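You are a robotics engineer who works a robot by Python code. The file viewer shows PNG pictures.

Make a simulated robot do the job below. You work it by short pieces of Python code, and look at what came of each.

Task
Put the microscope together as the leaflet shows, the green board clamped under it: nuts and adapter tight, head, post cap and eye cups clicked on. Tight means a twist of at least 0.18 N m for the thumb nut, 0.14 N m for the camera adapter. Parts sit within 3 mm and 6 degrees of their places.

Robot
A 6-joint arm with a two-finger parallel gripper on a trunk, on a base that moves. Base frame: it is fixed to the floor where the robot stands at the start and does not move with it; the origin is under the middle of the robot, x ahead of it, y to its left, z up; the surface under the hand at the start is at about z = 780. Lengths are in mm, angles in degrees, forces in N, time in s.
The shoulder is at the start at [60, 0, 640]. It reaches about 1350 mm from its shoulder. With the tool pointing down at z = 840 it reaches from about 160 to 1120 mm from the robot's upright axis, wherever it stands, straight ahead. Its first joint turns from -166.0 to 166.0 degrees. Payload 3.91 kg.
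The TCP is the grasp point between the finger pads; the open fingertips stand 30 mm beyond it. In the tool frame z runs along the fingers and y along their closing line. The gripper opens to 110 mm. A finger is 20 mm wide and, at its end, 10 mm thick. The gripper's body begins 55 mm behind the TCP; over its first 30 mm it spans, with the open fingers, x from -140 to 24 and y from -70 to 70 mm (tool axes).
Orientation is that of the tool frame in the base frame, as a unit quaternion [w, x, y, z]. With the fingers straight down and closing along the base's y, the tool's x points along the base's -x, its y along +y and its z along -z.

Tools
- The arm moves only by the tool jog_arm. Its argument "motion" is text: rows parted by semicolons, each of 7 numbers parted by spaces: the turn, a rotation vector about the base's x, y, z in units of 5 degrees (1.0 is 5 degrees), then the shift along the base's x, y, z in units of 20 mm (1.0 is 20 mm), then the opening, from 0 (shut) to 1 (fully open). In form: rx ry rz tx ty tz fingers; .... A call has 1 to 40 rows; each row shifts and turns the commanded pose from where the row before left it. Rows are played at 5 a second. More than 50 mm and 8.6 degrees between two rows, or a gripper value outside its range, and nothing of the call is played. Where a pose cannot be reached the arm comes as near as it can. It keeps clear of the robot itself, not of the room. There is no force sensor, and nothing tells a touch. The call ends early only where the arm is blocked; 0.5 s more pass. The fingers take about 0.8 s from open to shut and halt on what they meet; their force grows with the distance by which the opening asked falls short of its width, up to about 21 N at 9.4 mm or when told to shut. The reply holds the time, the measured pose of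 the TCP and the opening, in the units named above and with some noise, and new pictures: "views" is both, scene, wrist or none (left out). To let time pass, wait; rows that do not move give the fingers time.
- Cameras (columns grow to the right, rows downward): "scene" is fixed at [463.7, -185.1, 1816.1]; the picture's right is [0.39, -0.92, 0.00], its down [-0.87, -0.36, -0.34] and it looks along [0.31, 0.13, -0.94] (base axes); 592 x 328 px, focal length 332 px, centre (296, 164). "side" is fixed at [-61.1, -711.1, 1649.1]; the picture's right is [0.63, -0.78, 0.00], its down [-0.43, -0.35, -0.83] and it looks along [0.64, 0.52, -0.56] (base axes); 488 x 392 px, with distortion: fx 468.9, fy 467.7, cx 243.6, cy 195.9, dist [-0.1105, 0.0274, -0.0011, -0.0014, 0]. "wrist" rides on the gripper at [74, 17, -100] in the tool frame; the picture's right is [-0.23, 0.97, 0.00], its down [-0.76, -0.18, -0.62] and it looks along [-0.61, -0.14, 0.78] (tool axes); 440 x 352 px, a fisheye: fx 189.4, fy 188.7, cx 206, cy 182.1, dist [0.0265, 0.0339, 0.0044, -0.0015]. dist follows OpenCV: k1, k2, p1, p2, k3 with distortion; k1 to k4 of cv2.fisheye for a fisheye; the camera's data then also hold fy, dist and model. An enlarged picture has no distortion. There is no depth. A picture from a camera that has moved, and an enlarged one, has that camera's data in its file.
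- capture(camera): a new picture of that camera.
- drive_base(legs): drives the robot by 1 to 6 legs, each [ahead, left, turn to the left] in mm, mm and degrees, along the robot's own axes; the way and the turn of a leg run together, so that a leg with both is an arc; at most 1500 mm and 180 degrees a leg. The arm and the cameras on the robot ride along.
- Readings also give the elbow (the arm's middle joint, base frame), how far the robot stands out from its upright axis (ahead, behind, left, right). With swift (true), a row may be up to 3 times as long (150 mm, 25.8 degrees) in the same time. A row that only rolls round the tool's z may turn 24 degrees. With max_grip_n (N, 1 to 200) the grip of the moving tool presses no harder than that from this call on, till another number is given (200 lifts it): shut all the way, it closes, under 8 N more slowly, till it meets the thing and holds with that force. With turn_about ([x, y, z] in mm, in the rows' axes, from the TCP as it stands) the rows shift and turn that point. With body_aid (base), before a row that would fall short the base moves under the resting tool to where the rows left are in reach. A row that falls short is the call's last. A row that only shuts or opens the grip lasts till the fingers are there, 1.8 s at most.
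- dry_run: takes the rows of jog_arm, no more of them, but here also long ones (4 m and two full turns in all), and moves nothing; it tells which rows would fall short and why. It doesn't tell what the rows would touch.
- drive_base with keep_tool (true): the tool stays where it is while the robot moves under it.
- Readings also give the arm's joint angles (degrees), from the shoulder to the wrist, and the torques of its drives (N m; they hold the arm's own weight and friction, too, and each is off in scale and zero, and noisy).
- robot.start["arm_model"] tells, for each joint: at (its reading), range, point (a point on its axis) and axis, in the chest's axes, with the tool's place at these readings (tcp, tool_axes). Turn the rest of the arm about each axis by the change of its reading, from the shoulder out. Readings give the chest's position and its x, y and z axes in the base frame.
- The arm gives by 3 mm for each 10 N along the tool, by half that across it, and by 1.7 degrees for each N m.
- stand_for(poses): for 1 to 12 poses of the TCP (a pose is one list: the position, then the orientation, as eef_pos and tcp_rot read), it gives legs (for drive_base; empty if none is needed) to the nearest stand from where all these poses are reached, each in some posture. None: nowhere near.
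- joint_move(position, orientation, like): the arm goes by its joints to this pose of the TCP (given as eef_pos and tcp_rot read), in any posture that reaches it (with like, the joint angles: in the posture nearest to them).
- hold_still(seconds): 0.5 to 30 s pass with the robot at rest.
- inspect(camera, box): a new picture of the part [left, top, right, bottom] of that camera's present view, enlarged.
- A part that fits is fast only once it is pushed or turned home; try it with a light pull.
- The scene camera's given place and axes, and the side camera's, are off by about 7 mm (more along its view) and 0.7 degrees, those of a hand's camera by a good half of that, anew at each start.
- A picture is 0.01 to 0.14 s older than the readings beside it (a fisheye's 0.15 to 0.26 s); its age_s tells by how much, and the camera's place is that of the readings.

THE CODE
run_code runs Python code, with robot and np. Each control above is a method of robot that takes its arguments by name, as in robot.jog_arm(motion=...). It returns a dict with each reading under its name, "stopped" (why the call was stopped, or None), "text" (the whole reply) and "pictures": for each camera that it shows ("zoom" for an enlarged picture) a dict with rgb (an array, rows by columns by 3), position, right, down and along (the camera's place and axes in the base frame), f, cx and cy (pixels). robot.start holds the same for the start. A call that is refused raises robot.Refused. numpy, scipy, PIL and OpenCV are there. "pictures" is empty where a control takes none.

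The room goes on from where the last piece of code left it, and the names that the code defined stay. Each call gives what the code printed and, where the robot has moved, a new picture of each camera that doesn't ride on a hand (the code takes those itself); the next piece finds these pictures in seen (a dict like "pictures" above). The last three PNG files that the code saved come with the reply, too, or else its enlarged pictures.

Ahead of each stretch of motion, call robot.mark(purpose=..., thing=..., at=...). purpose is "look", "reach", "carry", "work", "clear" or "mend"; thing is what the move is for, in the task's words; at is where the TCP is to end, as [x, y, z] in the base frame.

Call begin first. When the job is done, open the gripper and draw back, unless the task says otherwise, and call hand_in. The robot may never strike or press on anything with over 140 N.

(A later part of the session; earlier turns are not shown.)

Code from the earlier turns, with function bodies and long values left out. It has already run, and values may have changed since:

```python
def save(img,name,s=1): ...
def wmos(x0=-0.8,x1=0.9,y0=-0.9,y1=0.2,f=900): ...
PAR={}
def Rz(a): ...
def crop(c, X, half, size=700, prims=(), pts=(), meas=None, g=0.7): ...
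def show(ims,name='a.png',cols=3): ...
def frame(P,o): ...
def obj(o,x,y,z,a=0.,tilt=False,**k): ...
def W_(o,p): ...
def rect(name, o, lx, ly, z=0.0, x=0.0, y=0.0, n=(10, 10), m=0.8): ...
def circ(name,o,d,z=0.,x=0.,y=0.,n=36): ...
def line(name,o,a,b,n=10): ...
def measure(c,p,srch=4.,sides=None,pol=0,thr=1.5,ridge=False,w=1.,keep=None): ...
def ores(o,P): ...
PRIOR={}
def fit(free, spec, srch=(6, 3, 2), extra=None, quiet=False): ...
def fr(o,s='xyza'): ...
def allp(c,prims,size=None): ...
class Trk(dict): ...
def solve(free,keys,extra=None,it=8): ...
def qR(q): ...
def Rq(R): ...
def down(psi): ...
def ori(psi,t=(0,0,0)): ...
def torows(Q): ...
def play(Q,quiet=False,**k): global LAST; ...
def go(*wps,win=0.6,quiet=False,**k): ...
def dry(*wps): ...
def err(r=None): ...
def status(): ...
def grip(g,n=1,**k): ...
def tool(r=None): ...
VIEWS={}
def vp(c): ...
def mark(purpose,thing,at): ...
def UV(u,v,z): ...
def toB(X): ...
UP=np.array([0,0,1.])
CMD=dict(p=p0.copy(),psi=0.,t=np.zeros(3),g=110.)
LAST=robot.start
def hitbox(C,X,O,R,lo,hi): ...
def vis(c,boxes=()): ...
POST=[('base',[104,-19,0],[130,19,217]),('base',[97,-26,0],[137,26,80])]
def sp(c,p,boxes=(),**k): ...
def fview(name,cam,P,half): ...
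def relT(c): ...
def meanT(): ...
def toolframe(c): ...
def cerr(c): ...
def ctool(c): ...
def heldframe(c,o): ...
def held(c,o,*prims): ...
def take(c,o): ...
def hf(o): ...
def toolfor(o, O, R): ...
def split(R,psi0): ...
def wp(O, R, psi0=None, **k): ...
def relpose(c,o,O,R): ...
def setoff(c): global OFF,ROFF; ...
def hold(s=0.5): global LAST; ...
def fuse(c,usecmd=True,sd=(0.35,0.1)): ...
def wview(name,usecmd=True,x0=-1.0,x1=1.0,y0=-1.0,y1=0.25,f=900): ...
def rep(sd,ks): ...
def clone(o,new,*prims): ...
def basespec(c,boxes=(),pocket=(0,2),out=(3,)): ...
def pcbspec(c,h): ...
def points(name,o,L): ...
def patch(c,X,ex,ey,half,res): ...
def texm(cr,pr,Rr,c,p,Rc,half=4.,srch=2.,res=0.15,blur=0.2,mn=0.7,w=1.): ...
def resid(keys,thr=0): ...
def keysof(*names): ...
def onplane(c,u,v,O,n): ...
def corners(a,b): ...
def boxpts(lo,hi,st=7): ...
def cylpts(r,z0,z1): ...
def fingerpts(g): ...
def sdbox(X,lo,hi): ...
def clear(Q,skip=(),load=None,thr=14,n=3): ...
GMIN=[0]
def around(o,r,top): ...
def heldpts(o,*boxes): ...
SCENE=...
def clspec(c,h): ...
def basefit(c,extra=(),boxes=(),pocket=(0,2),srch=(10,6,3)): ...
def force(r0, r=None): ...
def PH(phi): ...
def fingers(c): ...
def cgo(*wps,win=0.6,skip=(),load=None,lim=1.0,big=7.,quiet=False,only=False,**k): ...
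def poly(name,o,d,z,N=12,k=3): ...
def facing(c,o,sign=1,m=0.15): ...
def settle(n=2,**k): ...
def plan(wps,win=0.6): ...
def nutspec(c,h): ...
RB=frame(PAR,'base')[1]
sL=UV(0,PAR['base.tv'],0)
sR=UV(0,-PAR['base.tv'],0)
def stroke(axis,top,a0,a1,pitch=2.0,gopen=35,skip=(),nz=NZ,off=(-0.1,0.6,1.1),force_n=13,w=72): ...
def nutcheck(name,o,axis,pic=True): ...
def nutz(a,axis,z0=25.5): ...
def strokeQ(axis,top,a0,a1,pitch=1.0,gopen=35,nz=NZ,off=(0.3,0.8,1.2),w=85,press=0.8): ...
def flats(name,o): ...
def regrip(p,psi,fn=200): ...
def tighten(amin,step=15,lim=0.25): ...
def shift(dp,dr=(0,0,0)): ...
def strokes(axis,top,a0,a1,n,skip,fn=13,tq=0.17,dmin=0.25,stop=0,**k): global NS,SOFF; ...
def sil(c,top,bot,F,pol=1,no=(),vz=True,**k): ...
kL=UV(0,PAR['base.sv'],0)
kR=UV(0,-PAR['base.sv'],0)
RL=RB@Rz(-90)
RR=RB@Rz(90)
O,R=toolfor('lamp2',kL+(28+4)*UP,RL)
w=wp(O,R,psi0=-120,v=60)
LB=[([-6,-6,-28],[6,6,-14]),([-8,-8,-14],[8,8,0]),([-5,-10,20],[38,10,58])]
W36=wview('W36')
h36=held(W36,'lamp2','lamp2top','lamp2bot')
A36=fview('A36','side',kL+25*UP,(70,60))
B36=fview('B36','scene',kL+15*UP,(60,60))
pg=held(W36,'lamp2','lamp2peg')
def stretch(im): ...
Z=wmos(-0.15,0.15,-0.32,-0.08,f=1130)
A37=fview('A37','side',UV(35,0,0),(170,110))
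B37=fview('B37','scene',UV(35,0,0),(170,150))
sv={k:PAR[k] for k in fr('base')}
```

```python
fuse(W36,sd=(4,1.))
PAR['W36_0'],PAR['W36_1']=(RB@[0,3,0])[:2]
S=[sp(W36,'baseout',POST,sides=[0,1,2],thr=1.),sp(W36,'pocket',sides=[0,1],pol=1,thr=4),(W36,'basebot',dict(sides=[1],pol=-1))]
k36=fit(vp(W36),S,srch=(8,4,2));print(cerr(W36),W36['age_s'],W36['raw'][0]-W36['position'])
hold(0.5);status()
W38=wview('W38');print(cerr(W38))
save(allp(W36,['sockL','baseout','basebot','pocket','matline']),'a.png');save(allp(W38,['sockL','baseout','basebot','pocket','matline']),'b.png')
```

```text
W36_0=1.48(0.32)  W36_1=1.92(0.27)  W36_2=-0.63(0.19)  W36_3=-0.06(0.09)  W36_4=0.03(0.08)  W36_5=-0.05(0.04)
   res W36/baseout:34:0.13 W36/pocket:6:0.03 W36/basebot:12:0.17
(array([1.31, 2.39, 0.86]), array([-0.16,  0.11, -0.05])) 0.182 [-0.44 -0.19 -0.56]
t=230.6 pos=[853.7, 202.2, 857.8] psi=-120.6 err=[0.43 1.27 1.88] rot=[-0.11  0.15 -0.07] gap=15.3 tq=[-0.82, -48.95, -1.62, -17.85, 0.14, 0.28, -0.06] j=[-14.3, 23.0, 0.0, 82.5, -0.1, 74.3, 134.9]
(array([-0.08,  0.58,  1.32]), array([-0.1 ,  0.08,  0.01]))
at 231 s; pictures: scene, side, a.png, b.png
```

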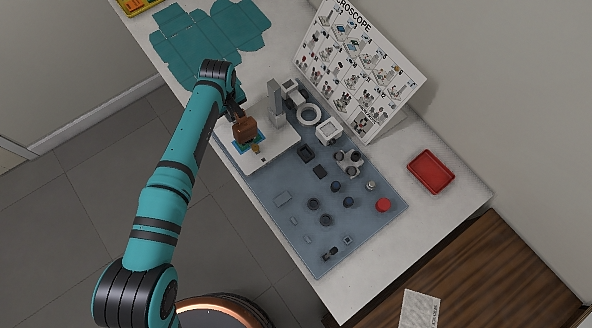

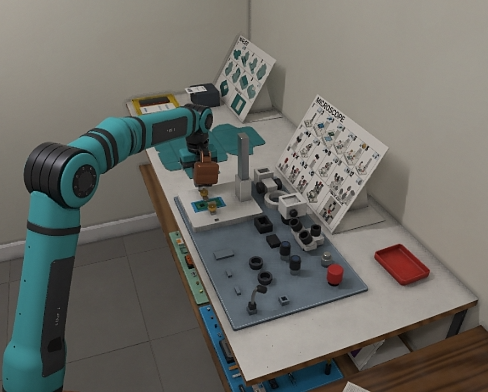

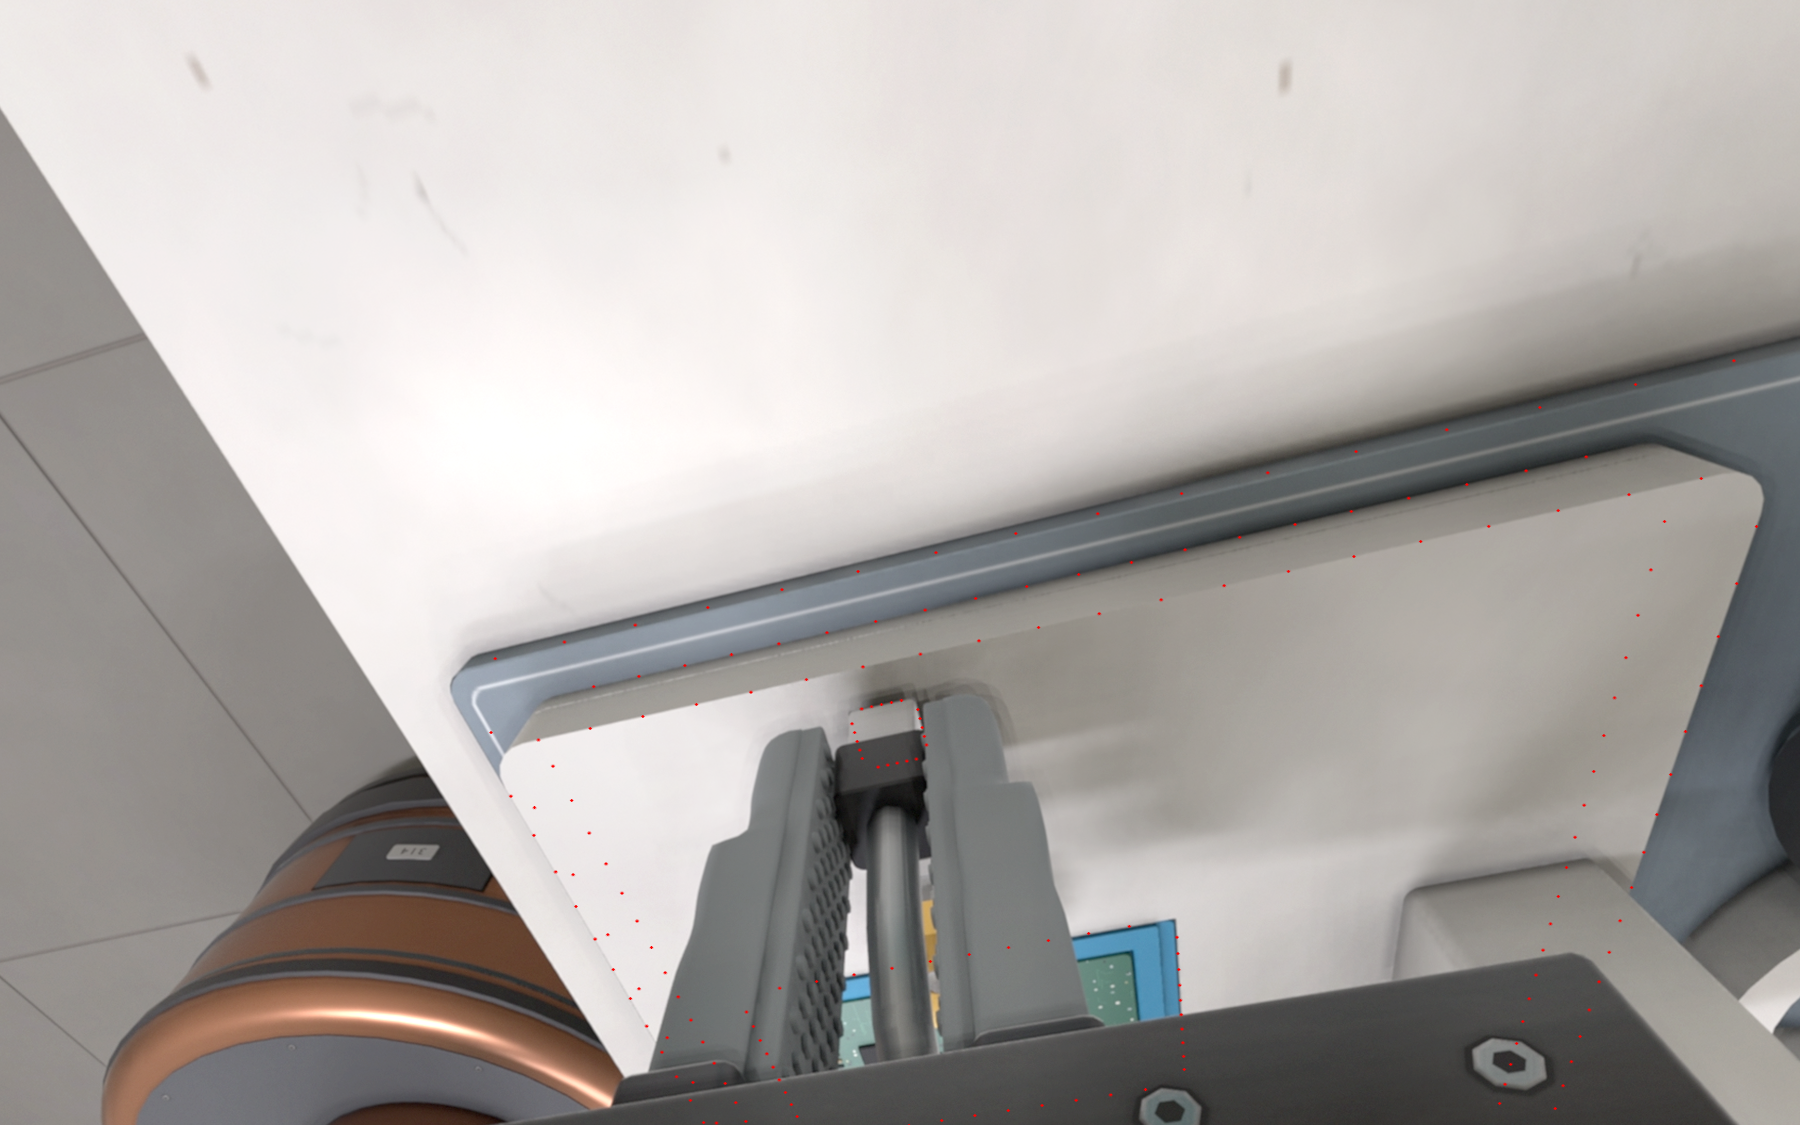

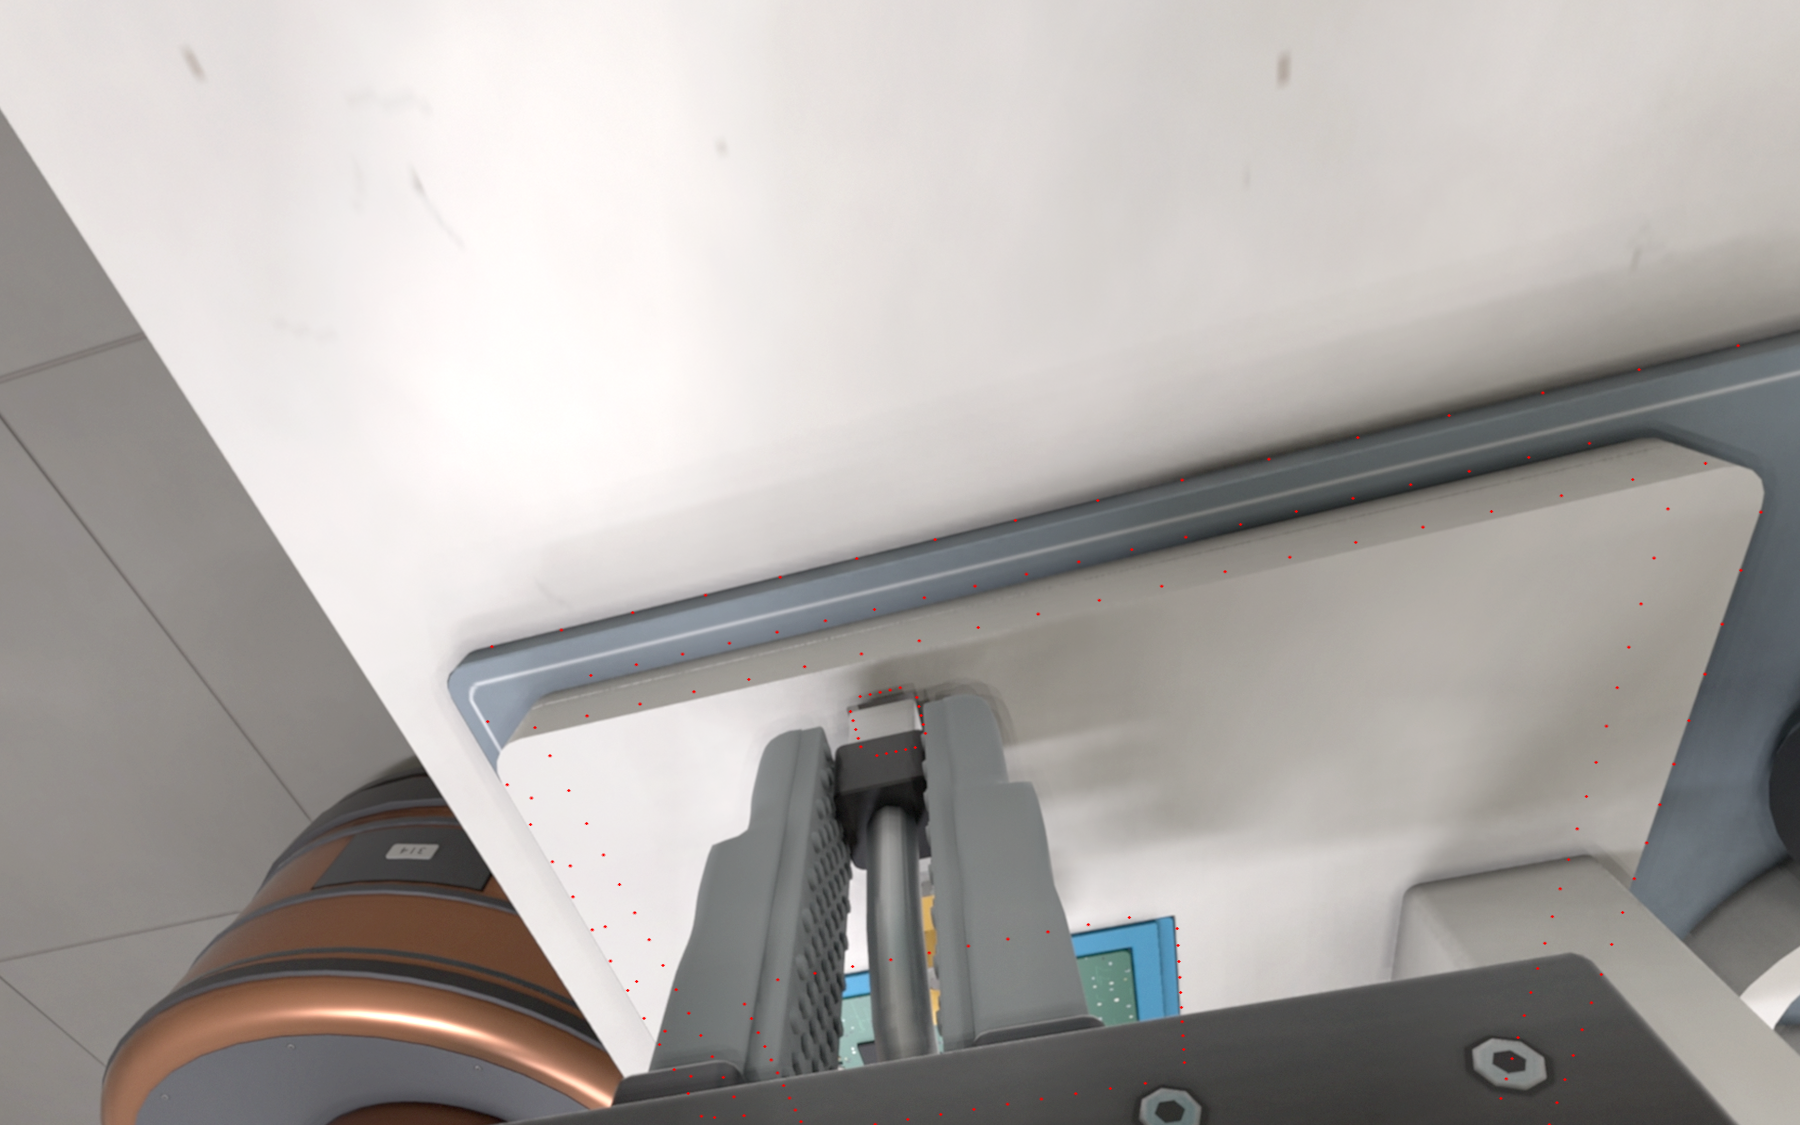

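```python
def leftfit(c,v0=1.5):
    fuse(c,sd=(1.5,0.12));PAR[c['id']+'_0'],PAR[c['id']+'_1']=(RB@[0,v0,0])[:2]
    S=[sp(c,'baseout',POST,sides=[0,1,2],thr=1.),sp(c,'pocket',sides=[0,1],pol=1,thr=4),(c,'basebot',dict(sides=[1],pol=-1))]
    k=fit(vp(c),S,srch=(8,4,2),quiet=True);resid(k);print(c['name'],'off',*cerr(c),'lamp',*relpose(c,'lamp2',kL,RL));return k
leftfit(W38)
for n in('W39','W40'):
    hold(0.7);status();c=wview(n);leftfit(c)
W40=VIEWS['W40'];pg=held(W40,'lamp2','lamp2peg');h40=held(W40,'lamp2','lamp2top','lamp2bot')
A40=fview('A40','side',kL+25*UP,(70,60));B40=fview('B40','scene',kL+15*UP,(60,60))
show([crop(c,kL+9*UP,16,640,pg+h40+['sockL']) for c in(W40,A40,B40)])
```

```text
W38/basebot:10:0.15 W38/baseout:30:0.10 W38/pocket:5:0.05
W38 off [0.92 1.49 0.97] [-0.14  0.08 -0.04] lamp [-0.6   0.7  31.98] [ 0.02 -0.09 -0.04]
t=231.3 pos=[853.7, 202.2, 857.8] psi=-120.6 err=[0.43 1.27 1.88] rot=[-0.11  0.15 -0.07] gap=15.3 tq=[-0.73, -48.83, -1.23, -17.9, 0.07, 0.31, -0.05] j=[-14.3, 23.0, 0.0, 82.5, -0.1, 74.3, 134.9]
W39/basebot:10:0.16 W39/baseout:31:0.12 W39/pocket:5:0.04
W39 off [0.92 1.49 0.97] [-0.13  0.07 -0.03] lamp [-0.6   0.7  31.98] [ 0.02 -0.08 -0.03]
t=232.0 pos=[853.7, 202.2, 857.8] psi=-120.6 err=[0.43 1.27 1.88] rot=[-0.11  0.15 -0.07] gap=15.3 tq=[-0.72, -49.02, -1.35, -17.66, 0.09, 0.38, -0.08] j=[-14.3, 23.0, 0.0, 82.5, -0.1, 74.3, 134.9]
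W40/basebot:10:0.14 W40/baseout:31:0.10 W40/pocket:5:0.04
W40 off [0.91 1.48 0.97] [-0.13  0.08 -0.04] lamp [-0.6   0.7  31.98] [ 0.02 -0.08 -0.04]
at 232 s; pictures: scene, side, a.png
```

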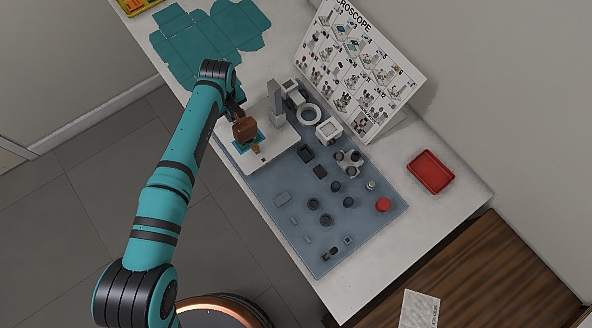

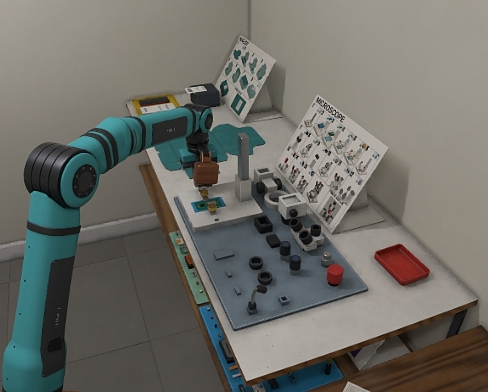

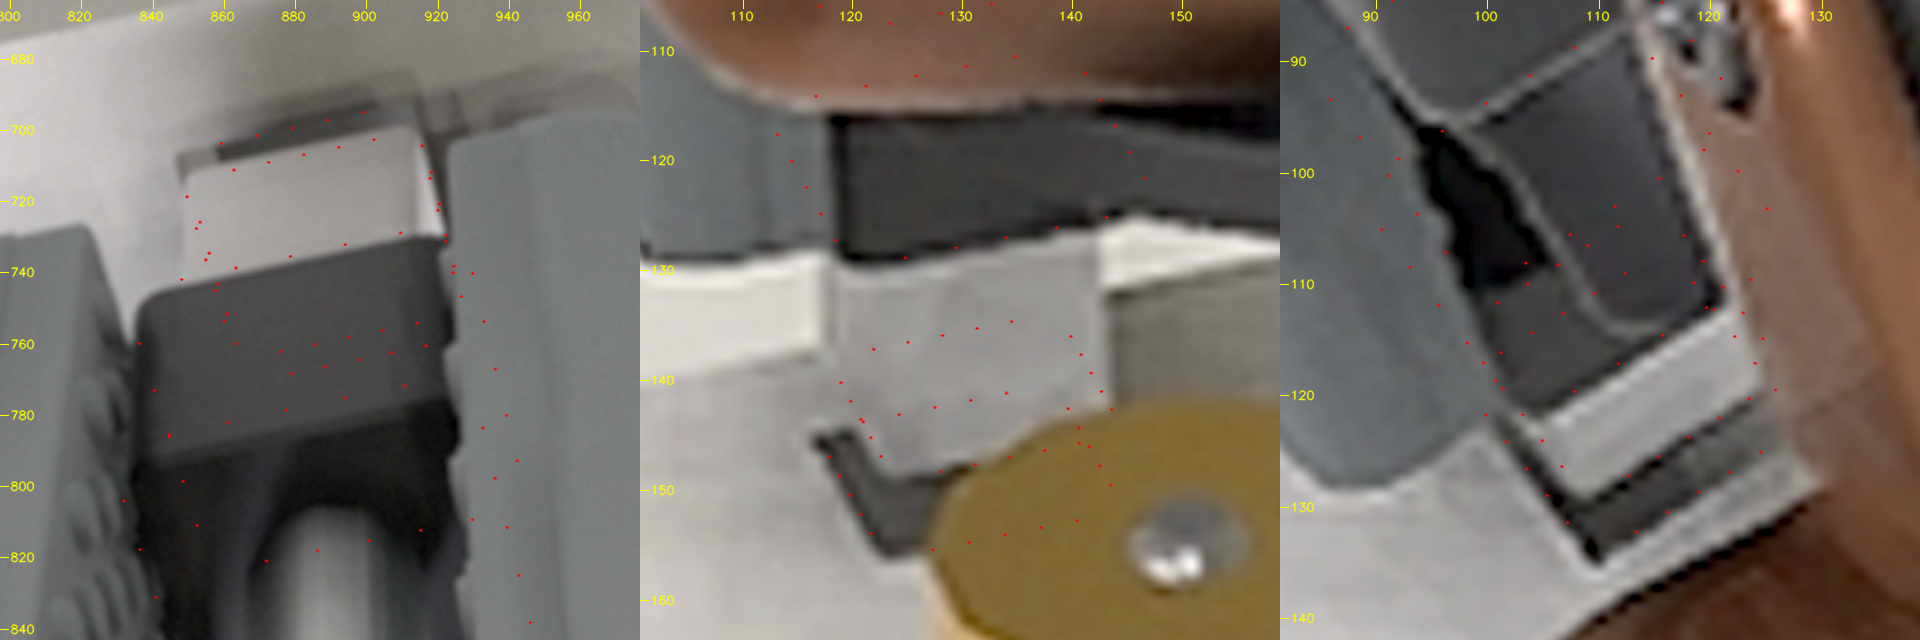

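```python
ATT=['P2','CR','CL','T2']
def refitbase(spec,srch=(3,2)):
    global RB,RL,RR,kL,kR,sL,sR
    O0_,R0_=frame(PAR,'base');a0=PAR['base.a'];fit(fr('base','xya'),spec,srch=srch);O1_,R1_=frame(PAR,'base');print('base moved',O1_-O0_,PAR['base.a']-a0)
    for o in ATT:
        p=O1_+R1_@R0_.T@(W_(o,[0,0,0])-O0_);PAR[o+'.x'],PAR[o+'.y']=float(p[0]),float(p[1]);PAR[o+'.a']+=PAR['base.a']-a0
    RB=R1_;RL=RB@Rz(-90);RR=RB@Rz(90);kL=UV(0,PAR['base.sv'],0);kR=UV(0,-PAR['base.sv'],0)
refitbase([sp(A37,'sockR',pol=1),sp(A37,'baseout',POST,sides=[3],pol=-1),sp(B37,'sockR',pol=1),sp(B37,'baseout',POST,sides=[3,0],pol=-1),sp(B37,'pocket',pol=1,sides=[0,2]),sp(A37,'pocket',pol=1,sides=[0,2])])
leftfit(W40,1.0)
PRIOR['lamp.pz']=(-28,1.)
line('lamp2vl','lamp2',[-6,-6,-26],[-6,-6,-16],6);line('lamp1vl','lamp1',[-6,-6,-26],[-6,-6,-16],6)
fit(fr('lamp2H','xy')+['lamp.pz'],[(W40,pg[0],dict(sides=[2],pol=-1)),(W40,pg[0],dict(sides=[2],pol=-1)),(A40,pg[0],dict(sides=[3],pol=-1,keep=lambda X:toB(X)[:,1]<88)),(B40,pg[0],dict(sides=[0,3],pol=-1,keep=lambda X:(toB(X)[:,0]<3)&(toB(X)[:,1]<88))),(W40,held(W40,'lamp2','lamp2vl')[0],dict(thr=.5))],srch=(3,2))
print(relpose(W40,'lamp2',kL,RL))
show([crop(c,kL+5*UP,12,640,pg+['sockL'],meas=1) for c in(W40,A40,B40)])
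```

```text
base.x=807.42(0.07)  base.y=125.33(0.06)  base.a=-30.51(0.05)
   res A37/sockR:20:0.03 A37/baseout:20:0.04 B37/sockR:20:0.06 B37/baseout:29:0.03 B37/pocket:13:0.24 A37/pocket:20:0.31
base moved [-0.35 -0.15  0.  ] 0.0818808938235378
W40/basebot:10:0.13 W40/baseout:31:0.12 W40/pocket:5:0.02
W40 off [0.49 1.39 0.99] [-0.12  0.09  0.04] lamp [-0.61  0.73 31.99] [ 0.   -0.08 -0.04]
lamp2H.x=2.74(0.10)  lamp2H.y=0.03(0.07)  lamp.pz=-28.04(0.21)
   res W40/W40:lamp2peg:5:0.03 W40/W40:lamp2peg:5:0.03 A40/W40:lamp2peg:3:0.56 B40/W40:lamp2peg:7:0.35 W40/W40:lamp2vl:5:0.49
(array([-1.06,  0.86, 31.99]), array([ 0.  , -0.08, -0.04]))
at 232 s; pictures: a.png
```

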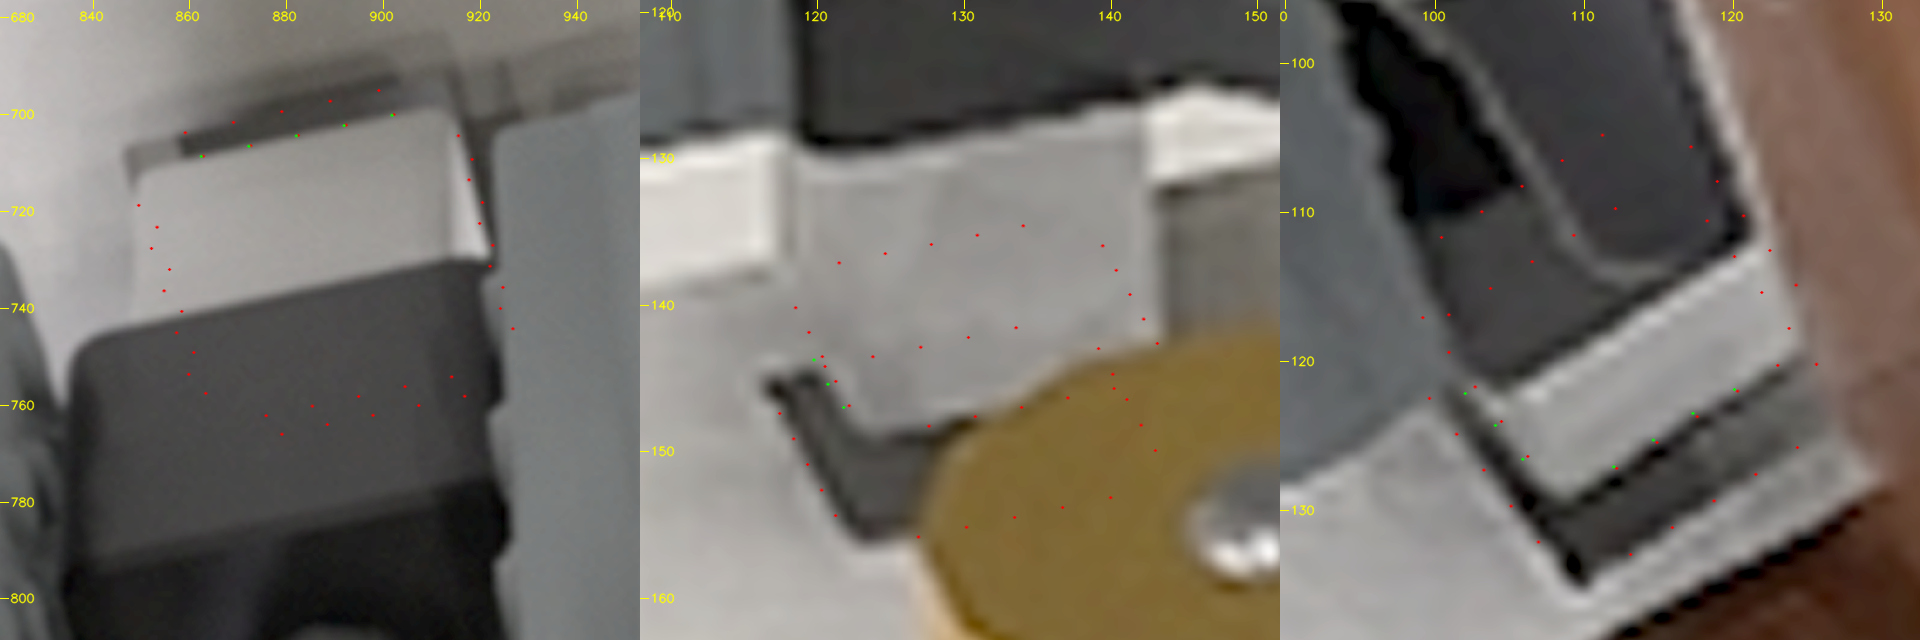

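```python
PAR['lamp2H.y']=-0.1
r0=LAST
go(dict(p=CMD['p']+RB@[-0.7,-1.0,0]-2.8*UP,T=0.5),win=0.2,quiet=True);hold(0.6);status()
W41=wview('W41');leftfit(W41,0.8)
pg=held(W41,'lamp2','lamp2peg');A41=fview('A41','side',kL+10*UP,(30,30));B41=fview('B41','scene',kL+10*UP,(30,30))
show([crop(c,kL+3*UP,12,640,pg+['sockL']) for c in(W41,A41,B41)])
```

```text
t=233.6 pos=[852.8, 199.9, 854.7] psi=-120.6 err=[ 0.64 -0.52  1.58] rot=[-0.11  0.15 -0.07] gap=15.3 tq=[-0.5, -48.65, -1.02, -17.48, 0.11, 0.37, -0.07] j=[-14.3, 22.9, 0.0, 82.8, -0.1, 74.0, 134.9]
W41/basebot:9:0.17 W41/baseout:35:0.13 W41/pocket:5:0.11
W41 off [0.93 1.41 0.96] [-0.14  0.02  0.06] lamp [-0.31  0.43 29.17] [ 0.07 -0.07 -0.03]
at 234 s; pictures: scene, side, a.png
```

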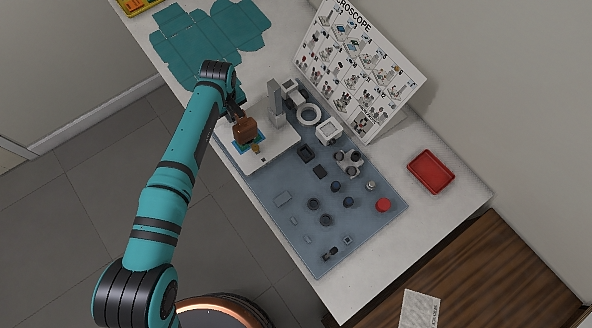

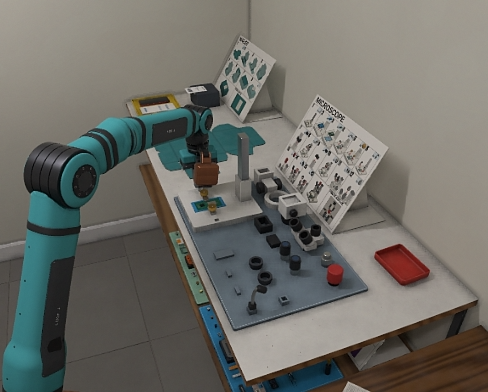

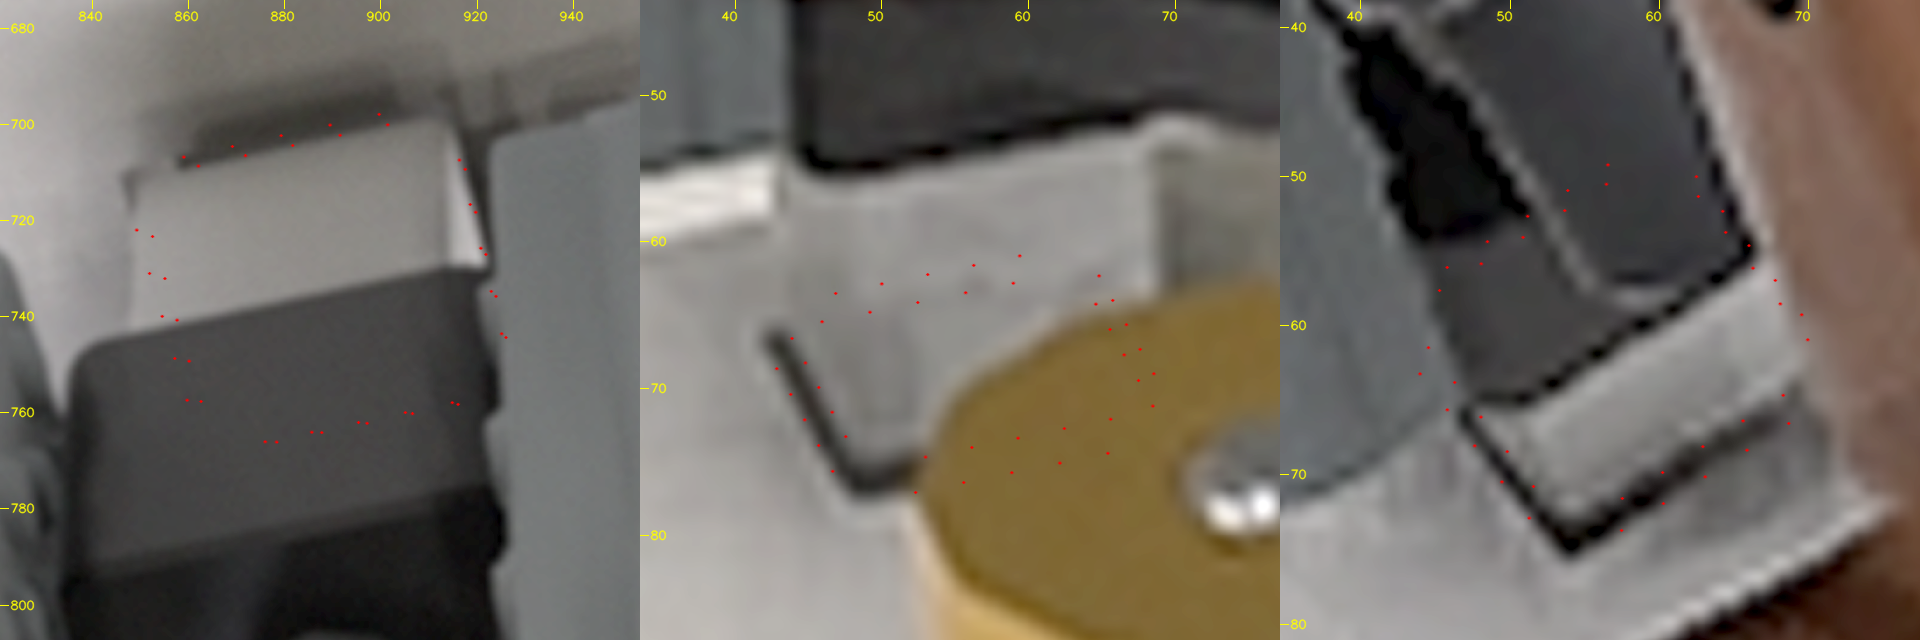

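```python
r0=LAST;p1=CMD['p']+RB@[-0.5,-0.35,0]
go(dict(p=p1-0.3*UP,T=0.3),dict(p=p1-4.5*UP,v=8),'s',win=0.2);F_=force(r0);print(F_)
if F_.mean()<4:
    go(dict(p=p1-16.2*UP,v=20),'s',win=0.2);print(force(r0))
hold(0.5);W42=wview('W42',usecmd=False);leftfit(W42,0.5)
h=held(W42,'lamp2','lamp2top','lamp2bot');A42=fview('A42','side',kL+10*UP,(40,40))
show([crop(c,kL+8*UP,20,800,h+['sockL']) for c in(W42,A42)])
```

```text
t=235.3 pos=[852.2, 201.4, 848.3] psi=-120.6 err=[ 0.65  1.02 -0.32] rot=[-0.21  0.09 -0.07] gap=15.3 tq=[-1.44, -49.44, -1.15, -17.28, 0.07, 0.62, -0.02] j=[-14.3, 22.9, 0.0, 83.4, -0.1, 73.4, 134.9]
[-0.97  0.37]
t=236.6 pos=[852.7, 201.2, 837.8] psi=-120.6 err=[1.15 0.82 0.88] rot=[-0.31  0.04 -0.07] gap=15.3 tq=[-1.88, -43.87, -1.46, -14.77, 0.36, 0.46, -0.01] j=[-14.4, 23.2, 0.0, 84.0, -0.3, 72.5, 135.0]
[5.84 4.99]
W42/basebot:10:0.10 W42/baseout:27:0.09 W42/pocket:1:0.54
W42 off [0.98 1.69 2.04] [-0.24  0.01  0.03] lamp [-0.2  -0.16 14.05] [ 0.13 -0.15 -0.05]
at 237 s; pictures: scene, side, a.png
```

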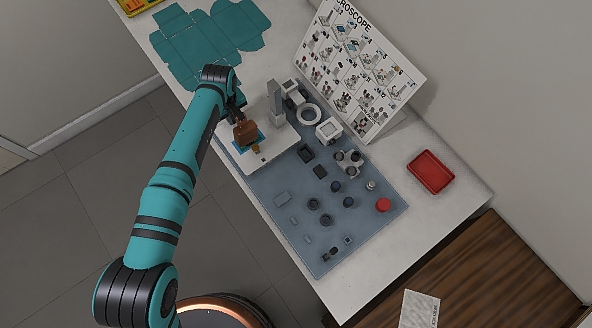

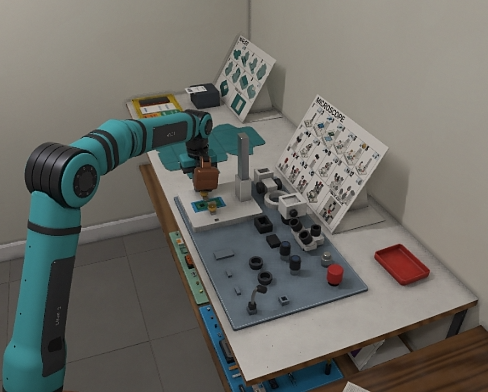

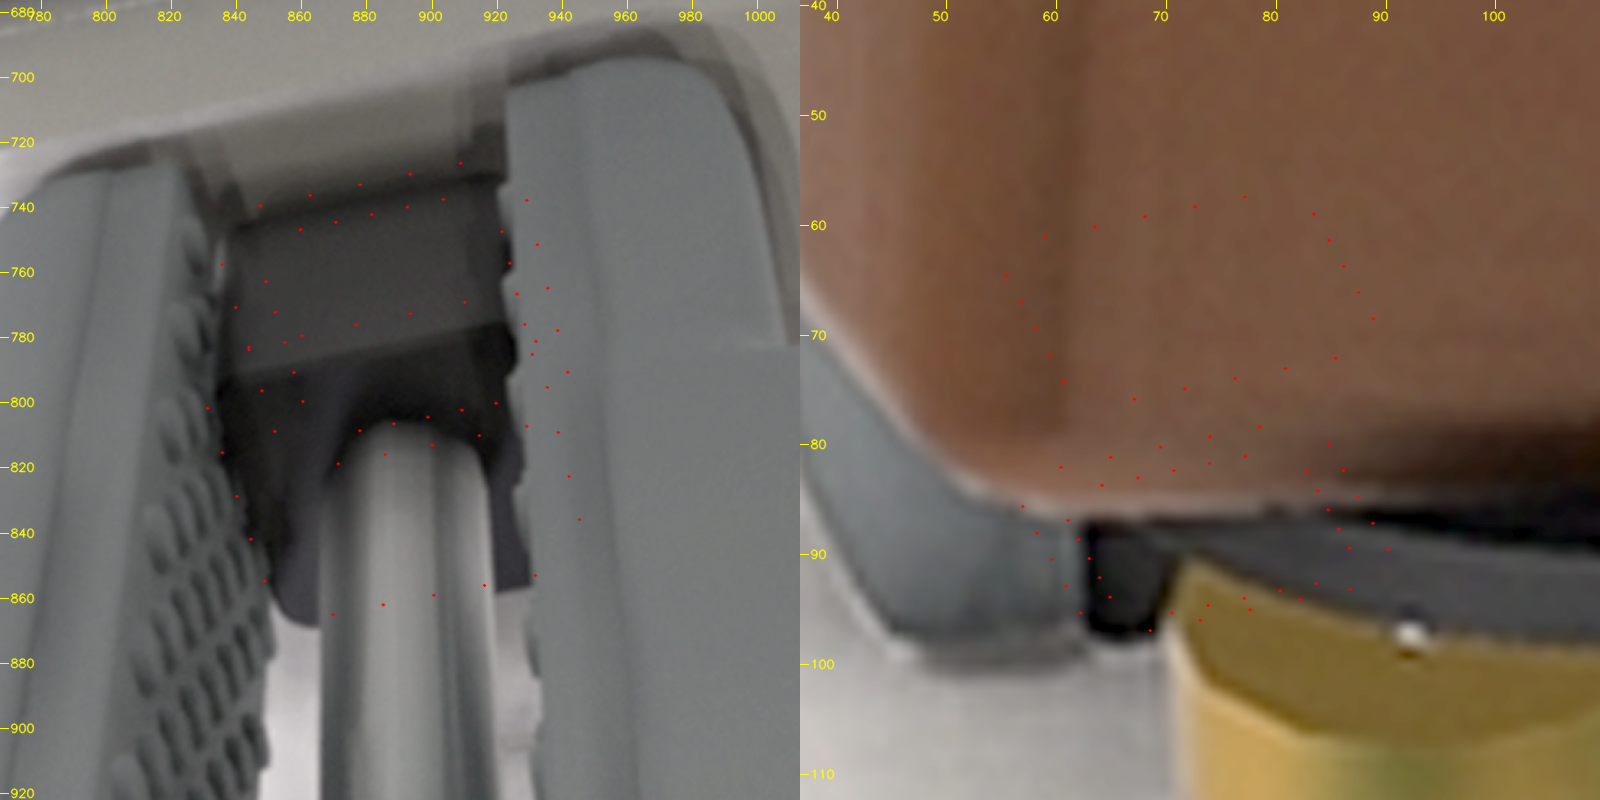

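```python
mark('clear','lamp',CMD['p']+85*UP)
grip(36,1);GMIN[0]=0;SCENE['lampL']=([-10,48,0],[10,94,72])
OFF=np.array([-0.5,0.7,0.9]);ROFF=np.array([0,0.05,0.0])
tg=W_('lamp1',[-3.3,0,-12+30]);w=wp(tg,down(PAR['base.a']),psi0=-30,v=80)
mark('reach','second lamp',tg)
cgo(dict(p=CMD['p']+92*UP,v=150),dict(p=UV(-20,-130,122),psi=PH(-70),v=210),dict(w,p=w['p']+85*UP,v=200),dict(w,p=w['p']+25*UP,v=110),w,skip=['plate','lamp1'],big=7)
hold(0.5);W43=wview('W43')
k43=fit(vp(W43),[sp(W43,'matline',ridge=True,thr=3),sp(W43,'cup2in')],srch=(14,6,3));print(cerr(W43))
fit(fr('lamp1','xy'),sil(W43,'lamp1top','lamp1bot','lamp1',no=[0])+[sp(W43,'lamp1top',sides=[0],pol=1)],srch=(6,3))
d=W_('lamp1',[-3.3,0,18])-ctool(W43)[0];print(d)
A43=fview('A43','side',UV(0,40,30),(120,90));B43=fview('B43','scene',UV(0,40,30),(120,90))
show([crop(W43,W_('lamp1',[0,0,0]),30,640,['lamp1top','lamp1bot']),crop(A43,UV(0,60,30),70,640),crop(B43,UV(0,60,30),70,640)])
```

```text
t=237.7 pos=[852.8, 201.3, 839.9] psi=-120.6 err=[1.25 0.92 2.98] rot=[-0.36  0.14 -0.07] gap=35.2 tq=[-2.23, -46.02, -1.3, -14.24, 0.47, 1.07, -0.12] j=[-14.3, 23.3, 0.0, 84.0, -0.3, 72.5, 135.1]
clearance (25 rows): fingers-lampL 7.4@4.0
t=243.8 pos=[556.9, -241.1, 830.5] psi=-30.5 err=[ 1.14  0.73 -1.26] rot=[-0.14 -0.03  0.13] gap=36.4 tq=[-0.97, -24.64, -1.42, -16.65, 0.16, -0.02, -0.07] j=[25.9, -1.0, 0.0, 116.6, -0.1, 64.1, 4.5]
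W43_0=-0.14(0.21)  W43_1=0.75(0.24)  W43_2=-0.28(0.34)  W43_3=0.15(0.08)  W43_4=0.03(0.08)  W43_5=0.14(0.04)
   res W43/matline:12:0.16
(array([ 1.04,  1.86, -0.41]), array([0.07, 0.02, 0.27]))
lamp1.x=558.51(0.07)  lamp1.y=-242.94(0.10)
   res W43/lamp1top:2:0.31 W43/lamp1bot:7:0.24 W43/lamp1top:2:0.31
[-1.13 -1.29  1.31]
at 244 s; pictures: scene, side, a.png
```

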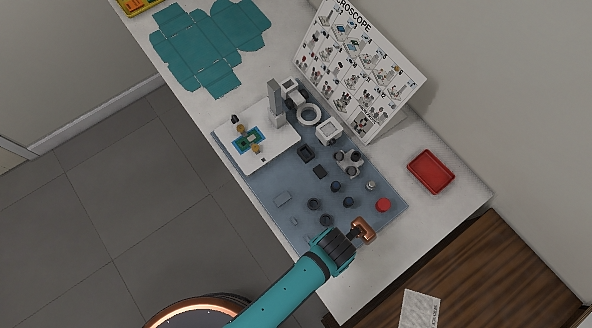

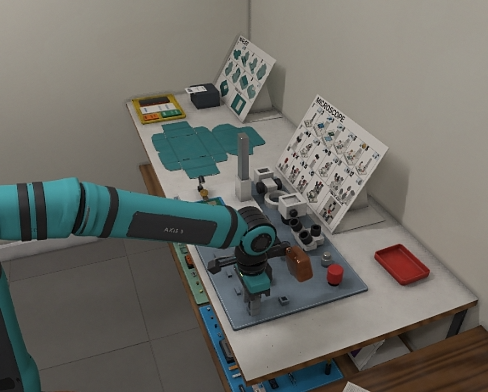

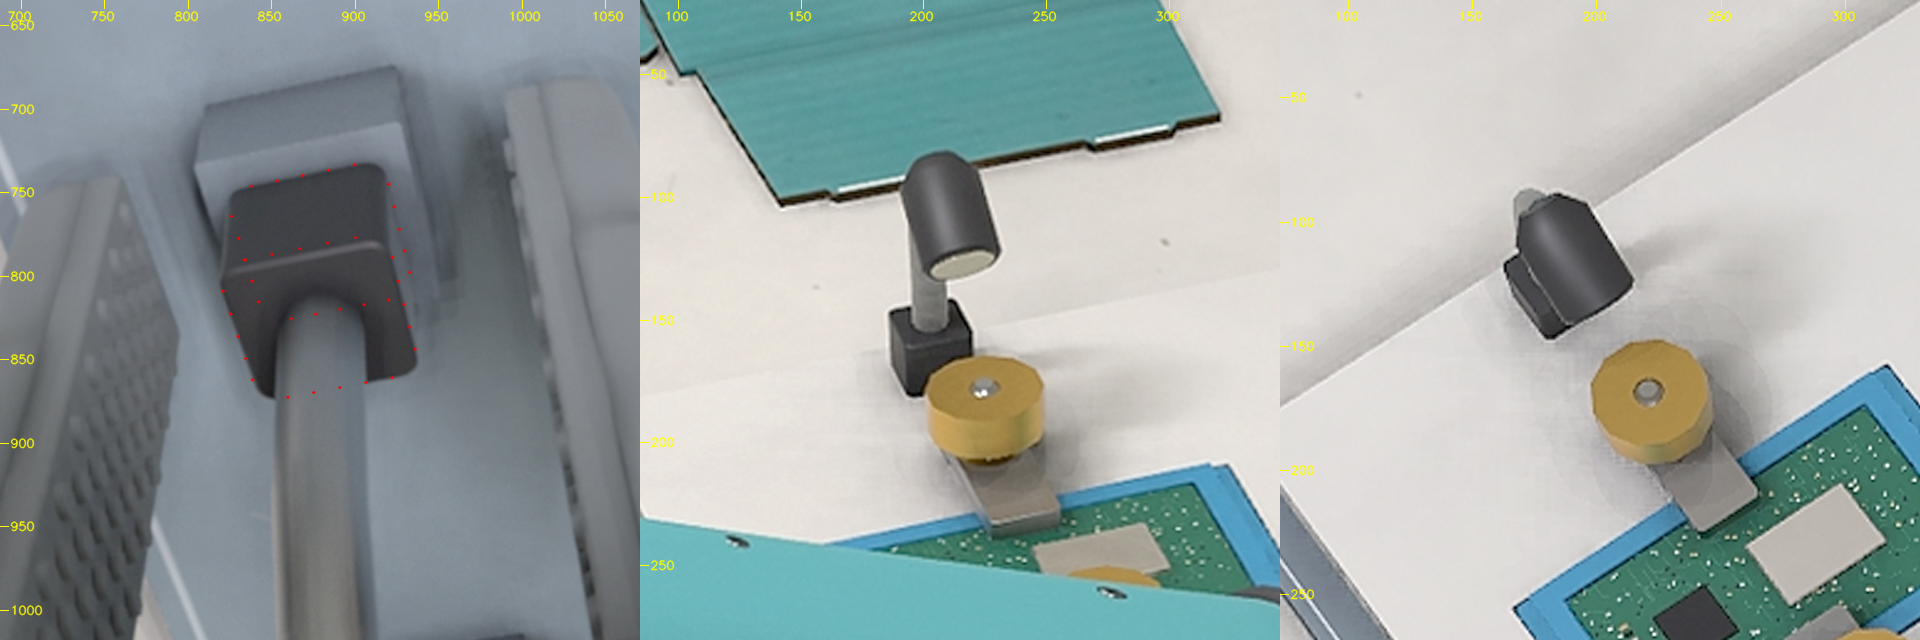

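```python
shift([0.9,1.3,-1.2],[0,0,0.1])
go(dict(p=CMD['p']+0.9*d,g=22,T=0.3),win=0.2,quiet=True);grip(0,2)
obj('lamp1H',2.9,-0.1,-18.,0.,tilt=True)
OFF=np.array([0.1,0.6,1.]);ROFF=np.array([-0.05,0.05,0])
O,R=toolfor('lamp1',kR+(28+4)*UP,RR);w=wp(O,R,psi0=60,v=60)
mark('carry','second lamp',O-18*UP);GMIN[0]=16;del SCENE['lamp1']
cgo(dict(p=CMD['p']+20*UP,v=50),dict(p=CMD['p']+50*UP,v=150),dict(p=UV(-10,-170,80),psi=PH(78),v=200),dict(w,p=w['p']+22*UP,v=150),w,load=heldpts('lamp1',*LB),skip=['mat'],win=0.8)
hold(0.7);W44=wview('W44');h44=held(W44,'lamp1','lamp1top','lamp1bot');pg=held(W44,'lamp1','lamp1peg')
A44=fview('A44','side',kR+15*UP,(40,40));B44=fview('B44','scene',kR+15*UP,(40,40))
def rightfit(c):
    fuse(c,sd=(1.,0.12))
    S=[sp(c,'baseout',POST,sides=[0,2,3],thr=1.),sp(c,'pocket',sides=[0,2,3],pol=1,thr=4),(c,'basebot',dict(sides=[3],pol=-1))]
    k=fit(vp(c),S,srch=(10,4,2),quiet=True);resid(k);print(c['name'],'off',*cerr(c),'lamp',*relpose(c,'lamp1',kR,RR));return k
rightfit(W44)
save(allp(W44,h44+['sockR','baseout','basebot','pocket']),'a.png');show([crop(c,kR+8*UP,16,640,pg+h44+['sockR']) for c in(W44,A44,B44)],'b.png')
```

```text
t=245.8 pos=[554.5, -241.9, 833.1] psi=-30.4 err=[-1.14 -0.21  1.36] rot=[ 0.38 -0.29  0.14] gap=15.0 tq=[-0.04, -25.27, -1.09, -16.9, 0.25, 0.34, -0.11] j=[26.2, -1.3, 0.0, 116.8, 0.4, 64.1, 3.9]
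clearance (22 rows): load-plate 4.5@22.0
t=251.4 pos=[763.2, 47.2, 855.7] psi=59.5 err=[ 1.12 -0.97 -0.28] rot=[0.19 0.32 0.  ] gap=15.0 tq=[-0.9, -39.61, -1.53, -18.3, 0.26, 0.14, -0.06] j=[-3.8, 12.2, 0.0, 97.9, 0.3, 69.9, -55.8]
W44/basebot:20:0.07 W44/baseout:37:0.11 W44/pocket:6:0.13
W44 off [-0.25 -0.24  1.39] [0.1  0.17 0.07] lamp [-0.88 -0.06 32.39] [ 0.18 -0.07  0.07]
at 252 s; pictures: scene, side, a.png, b.png
```

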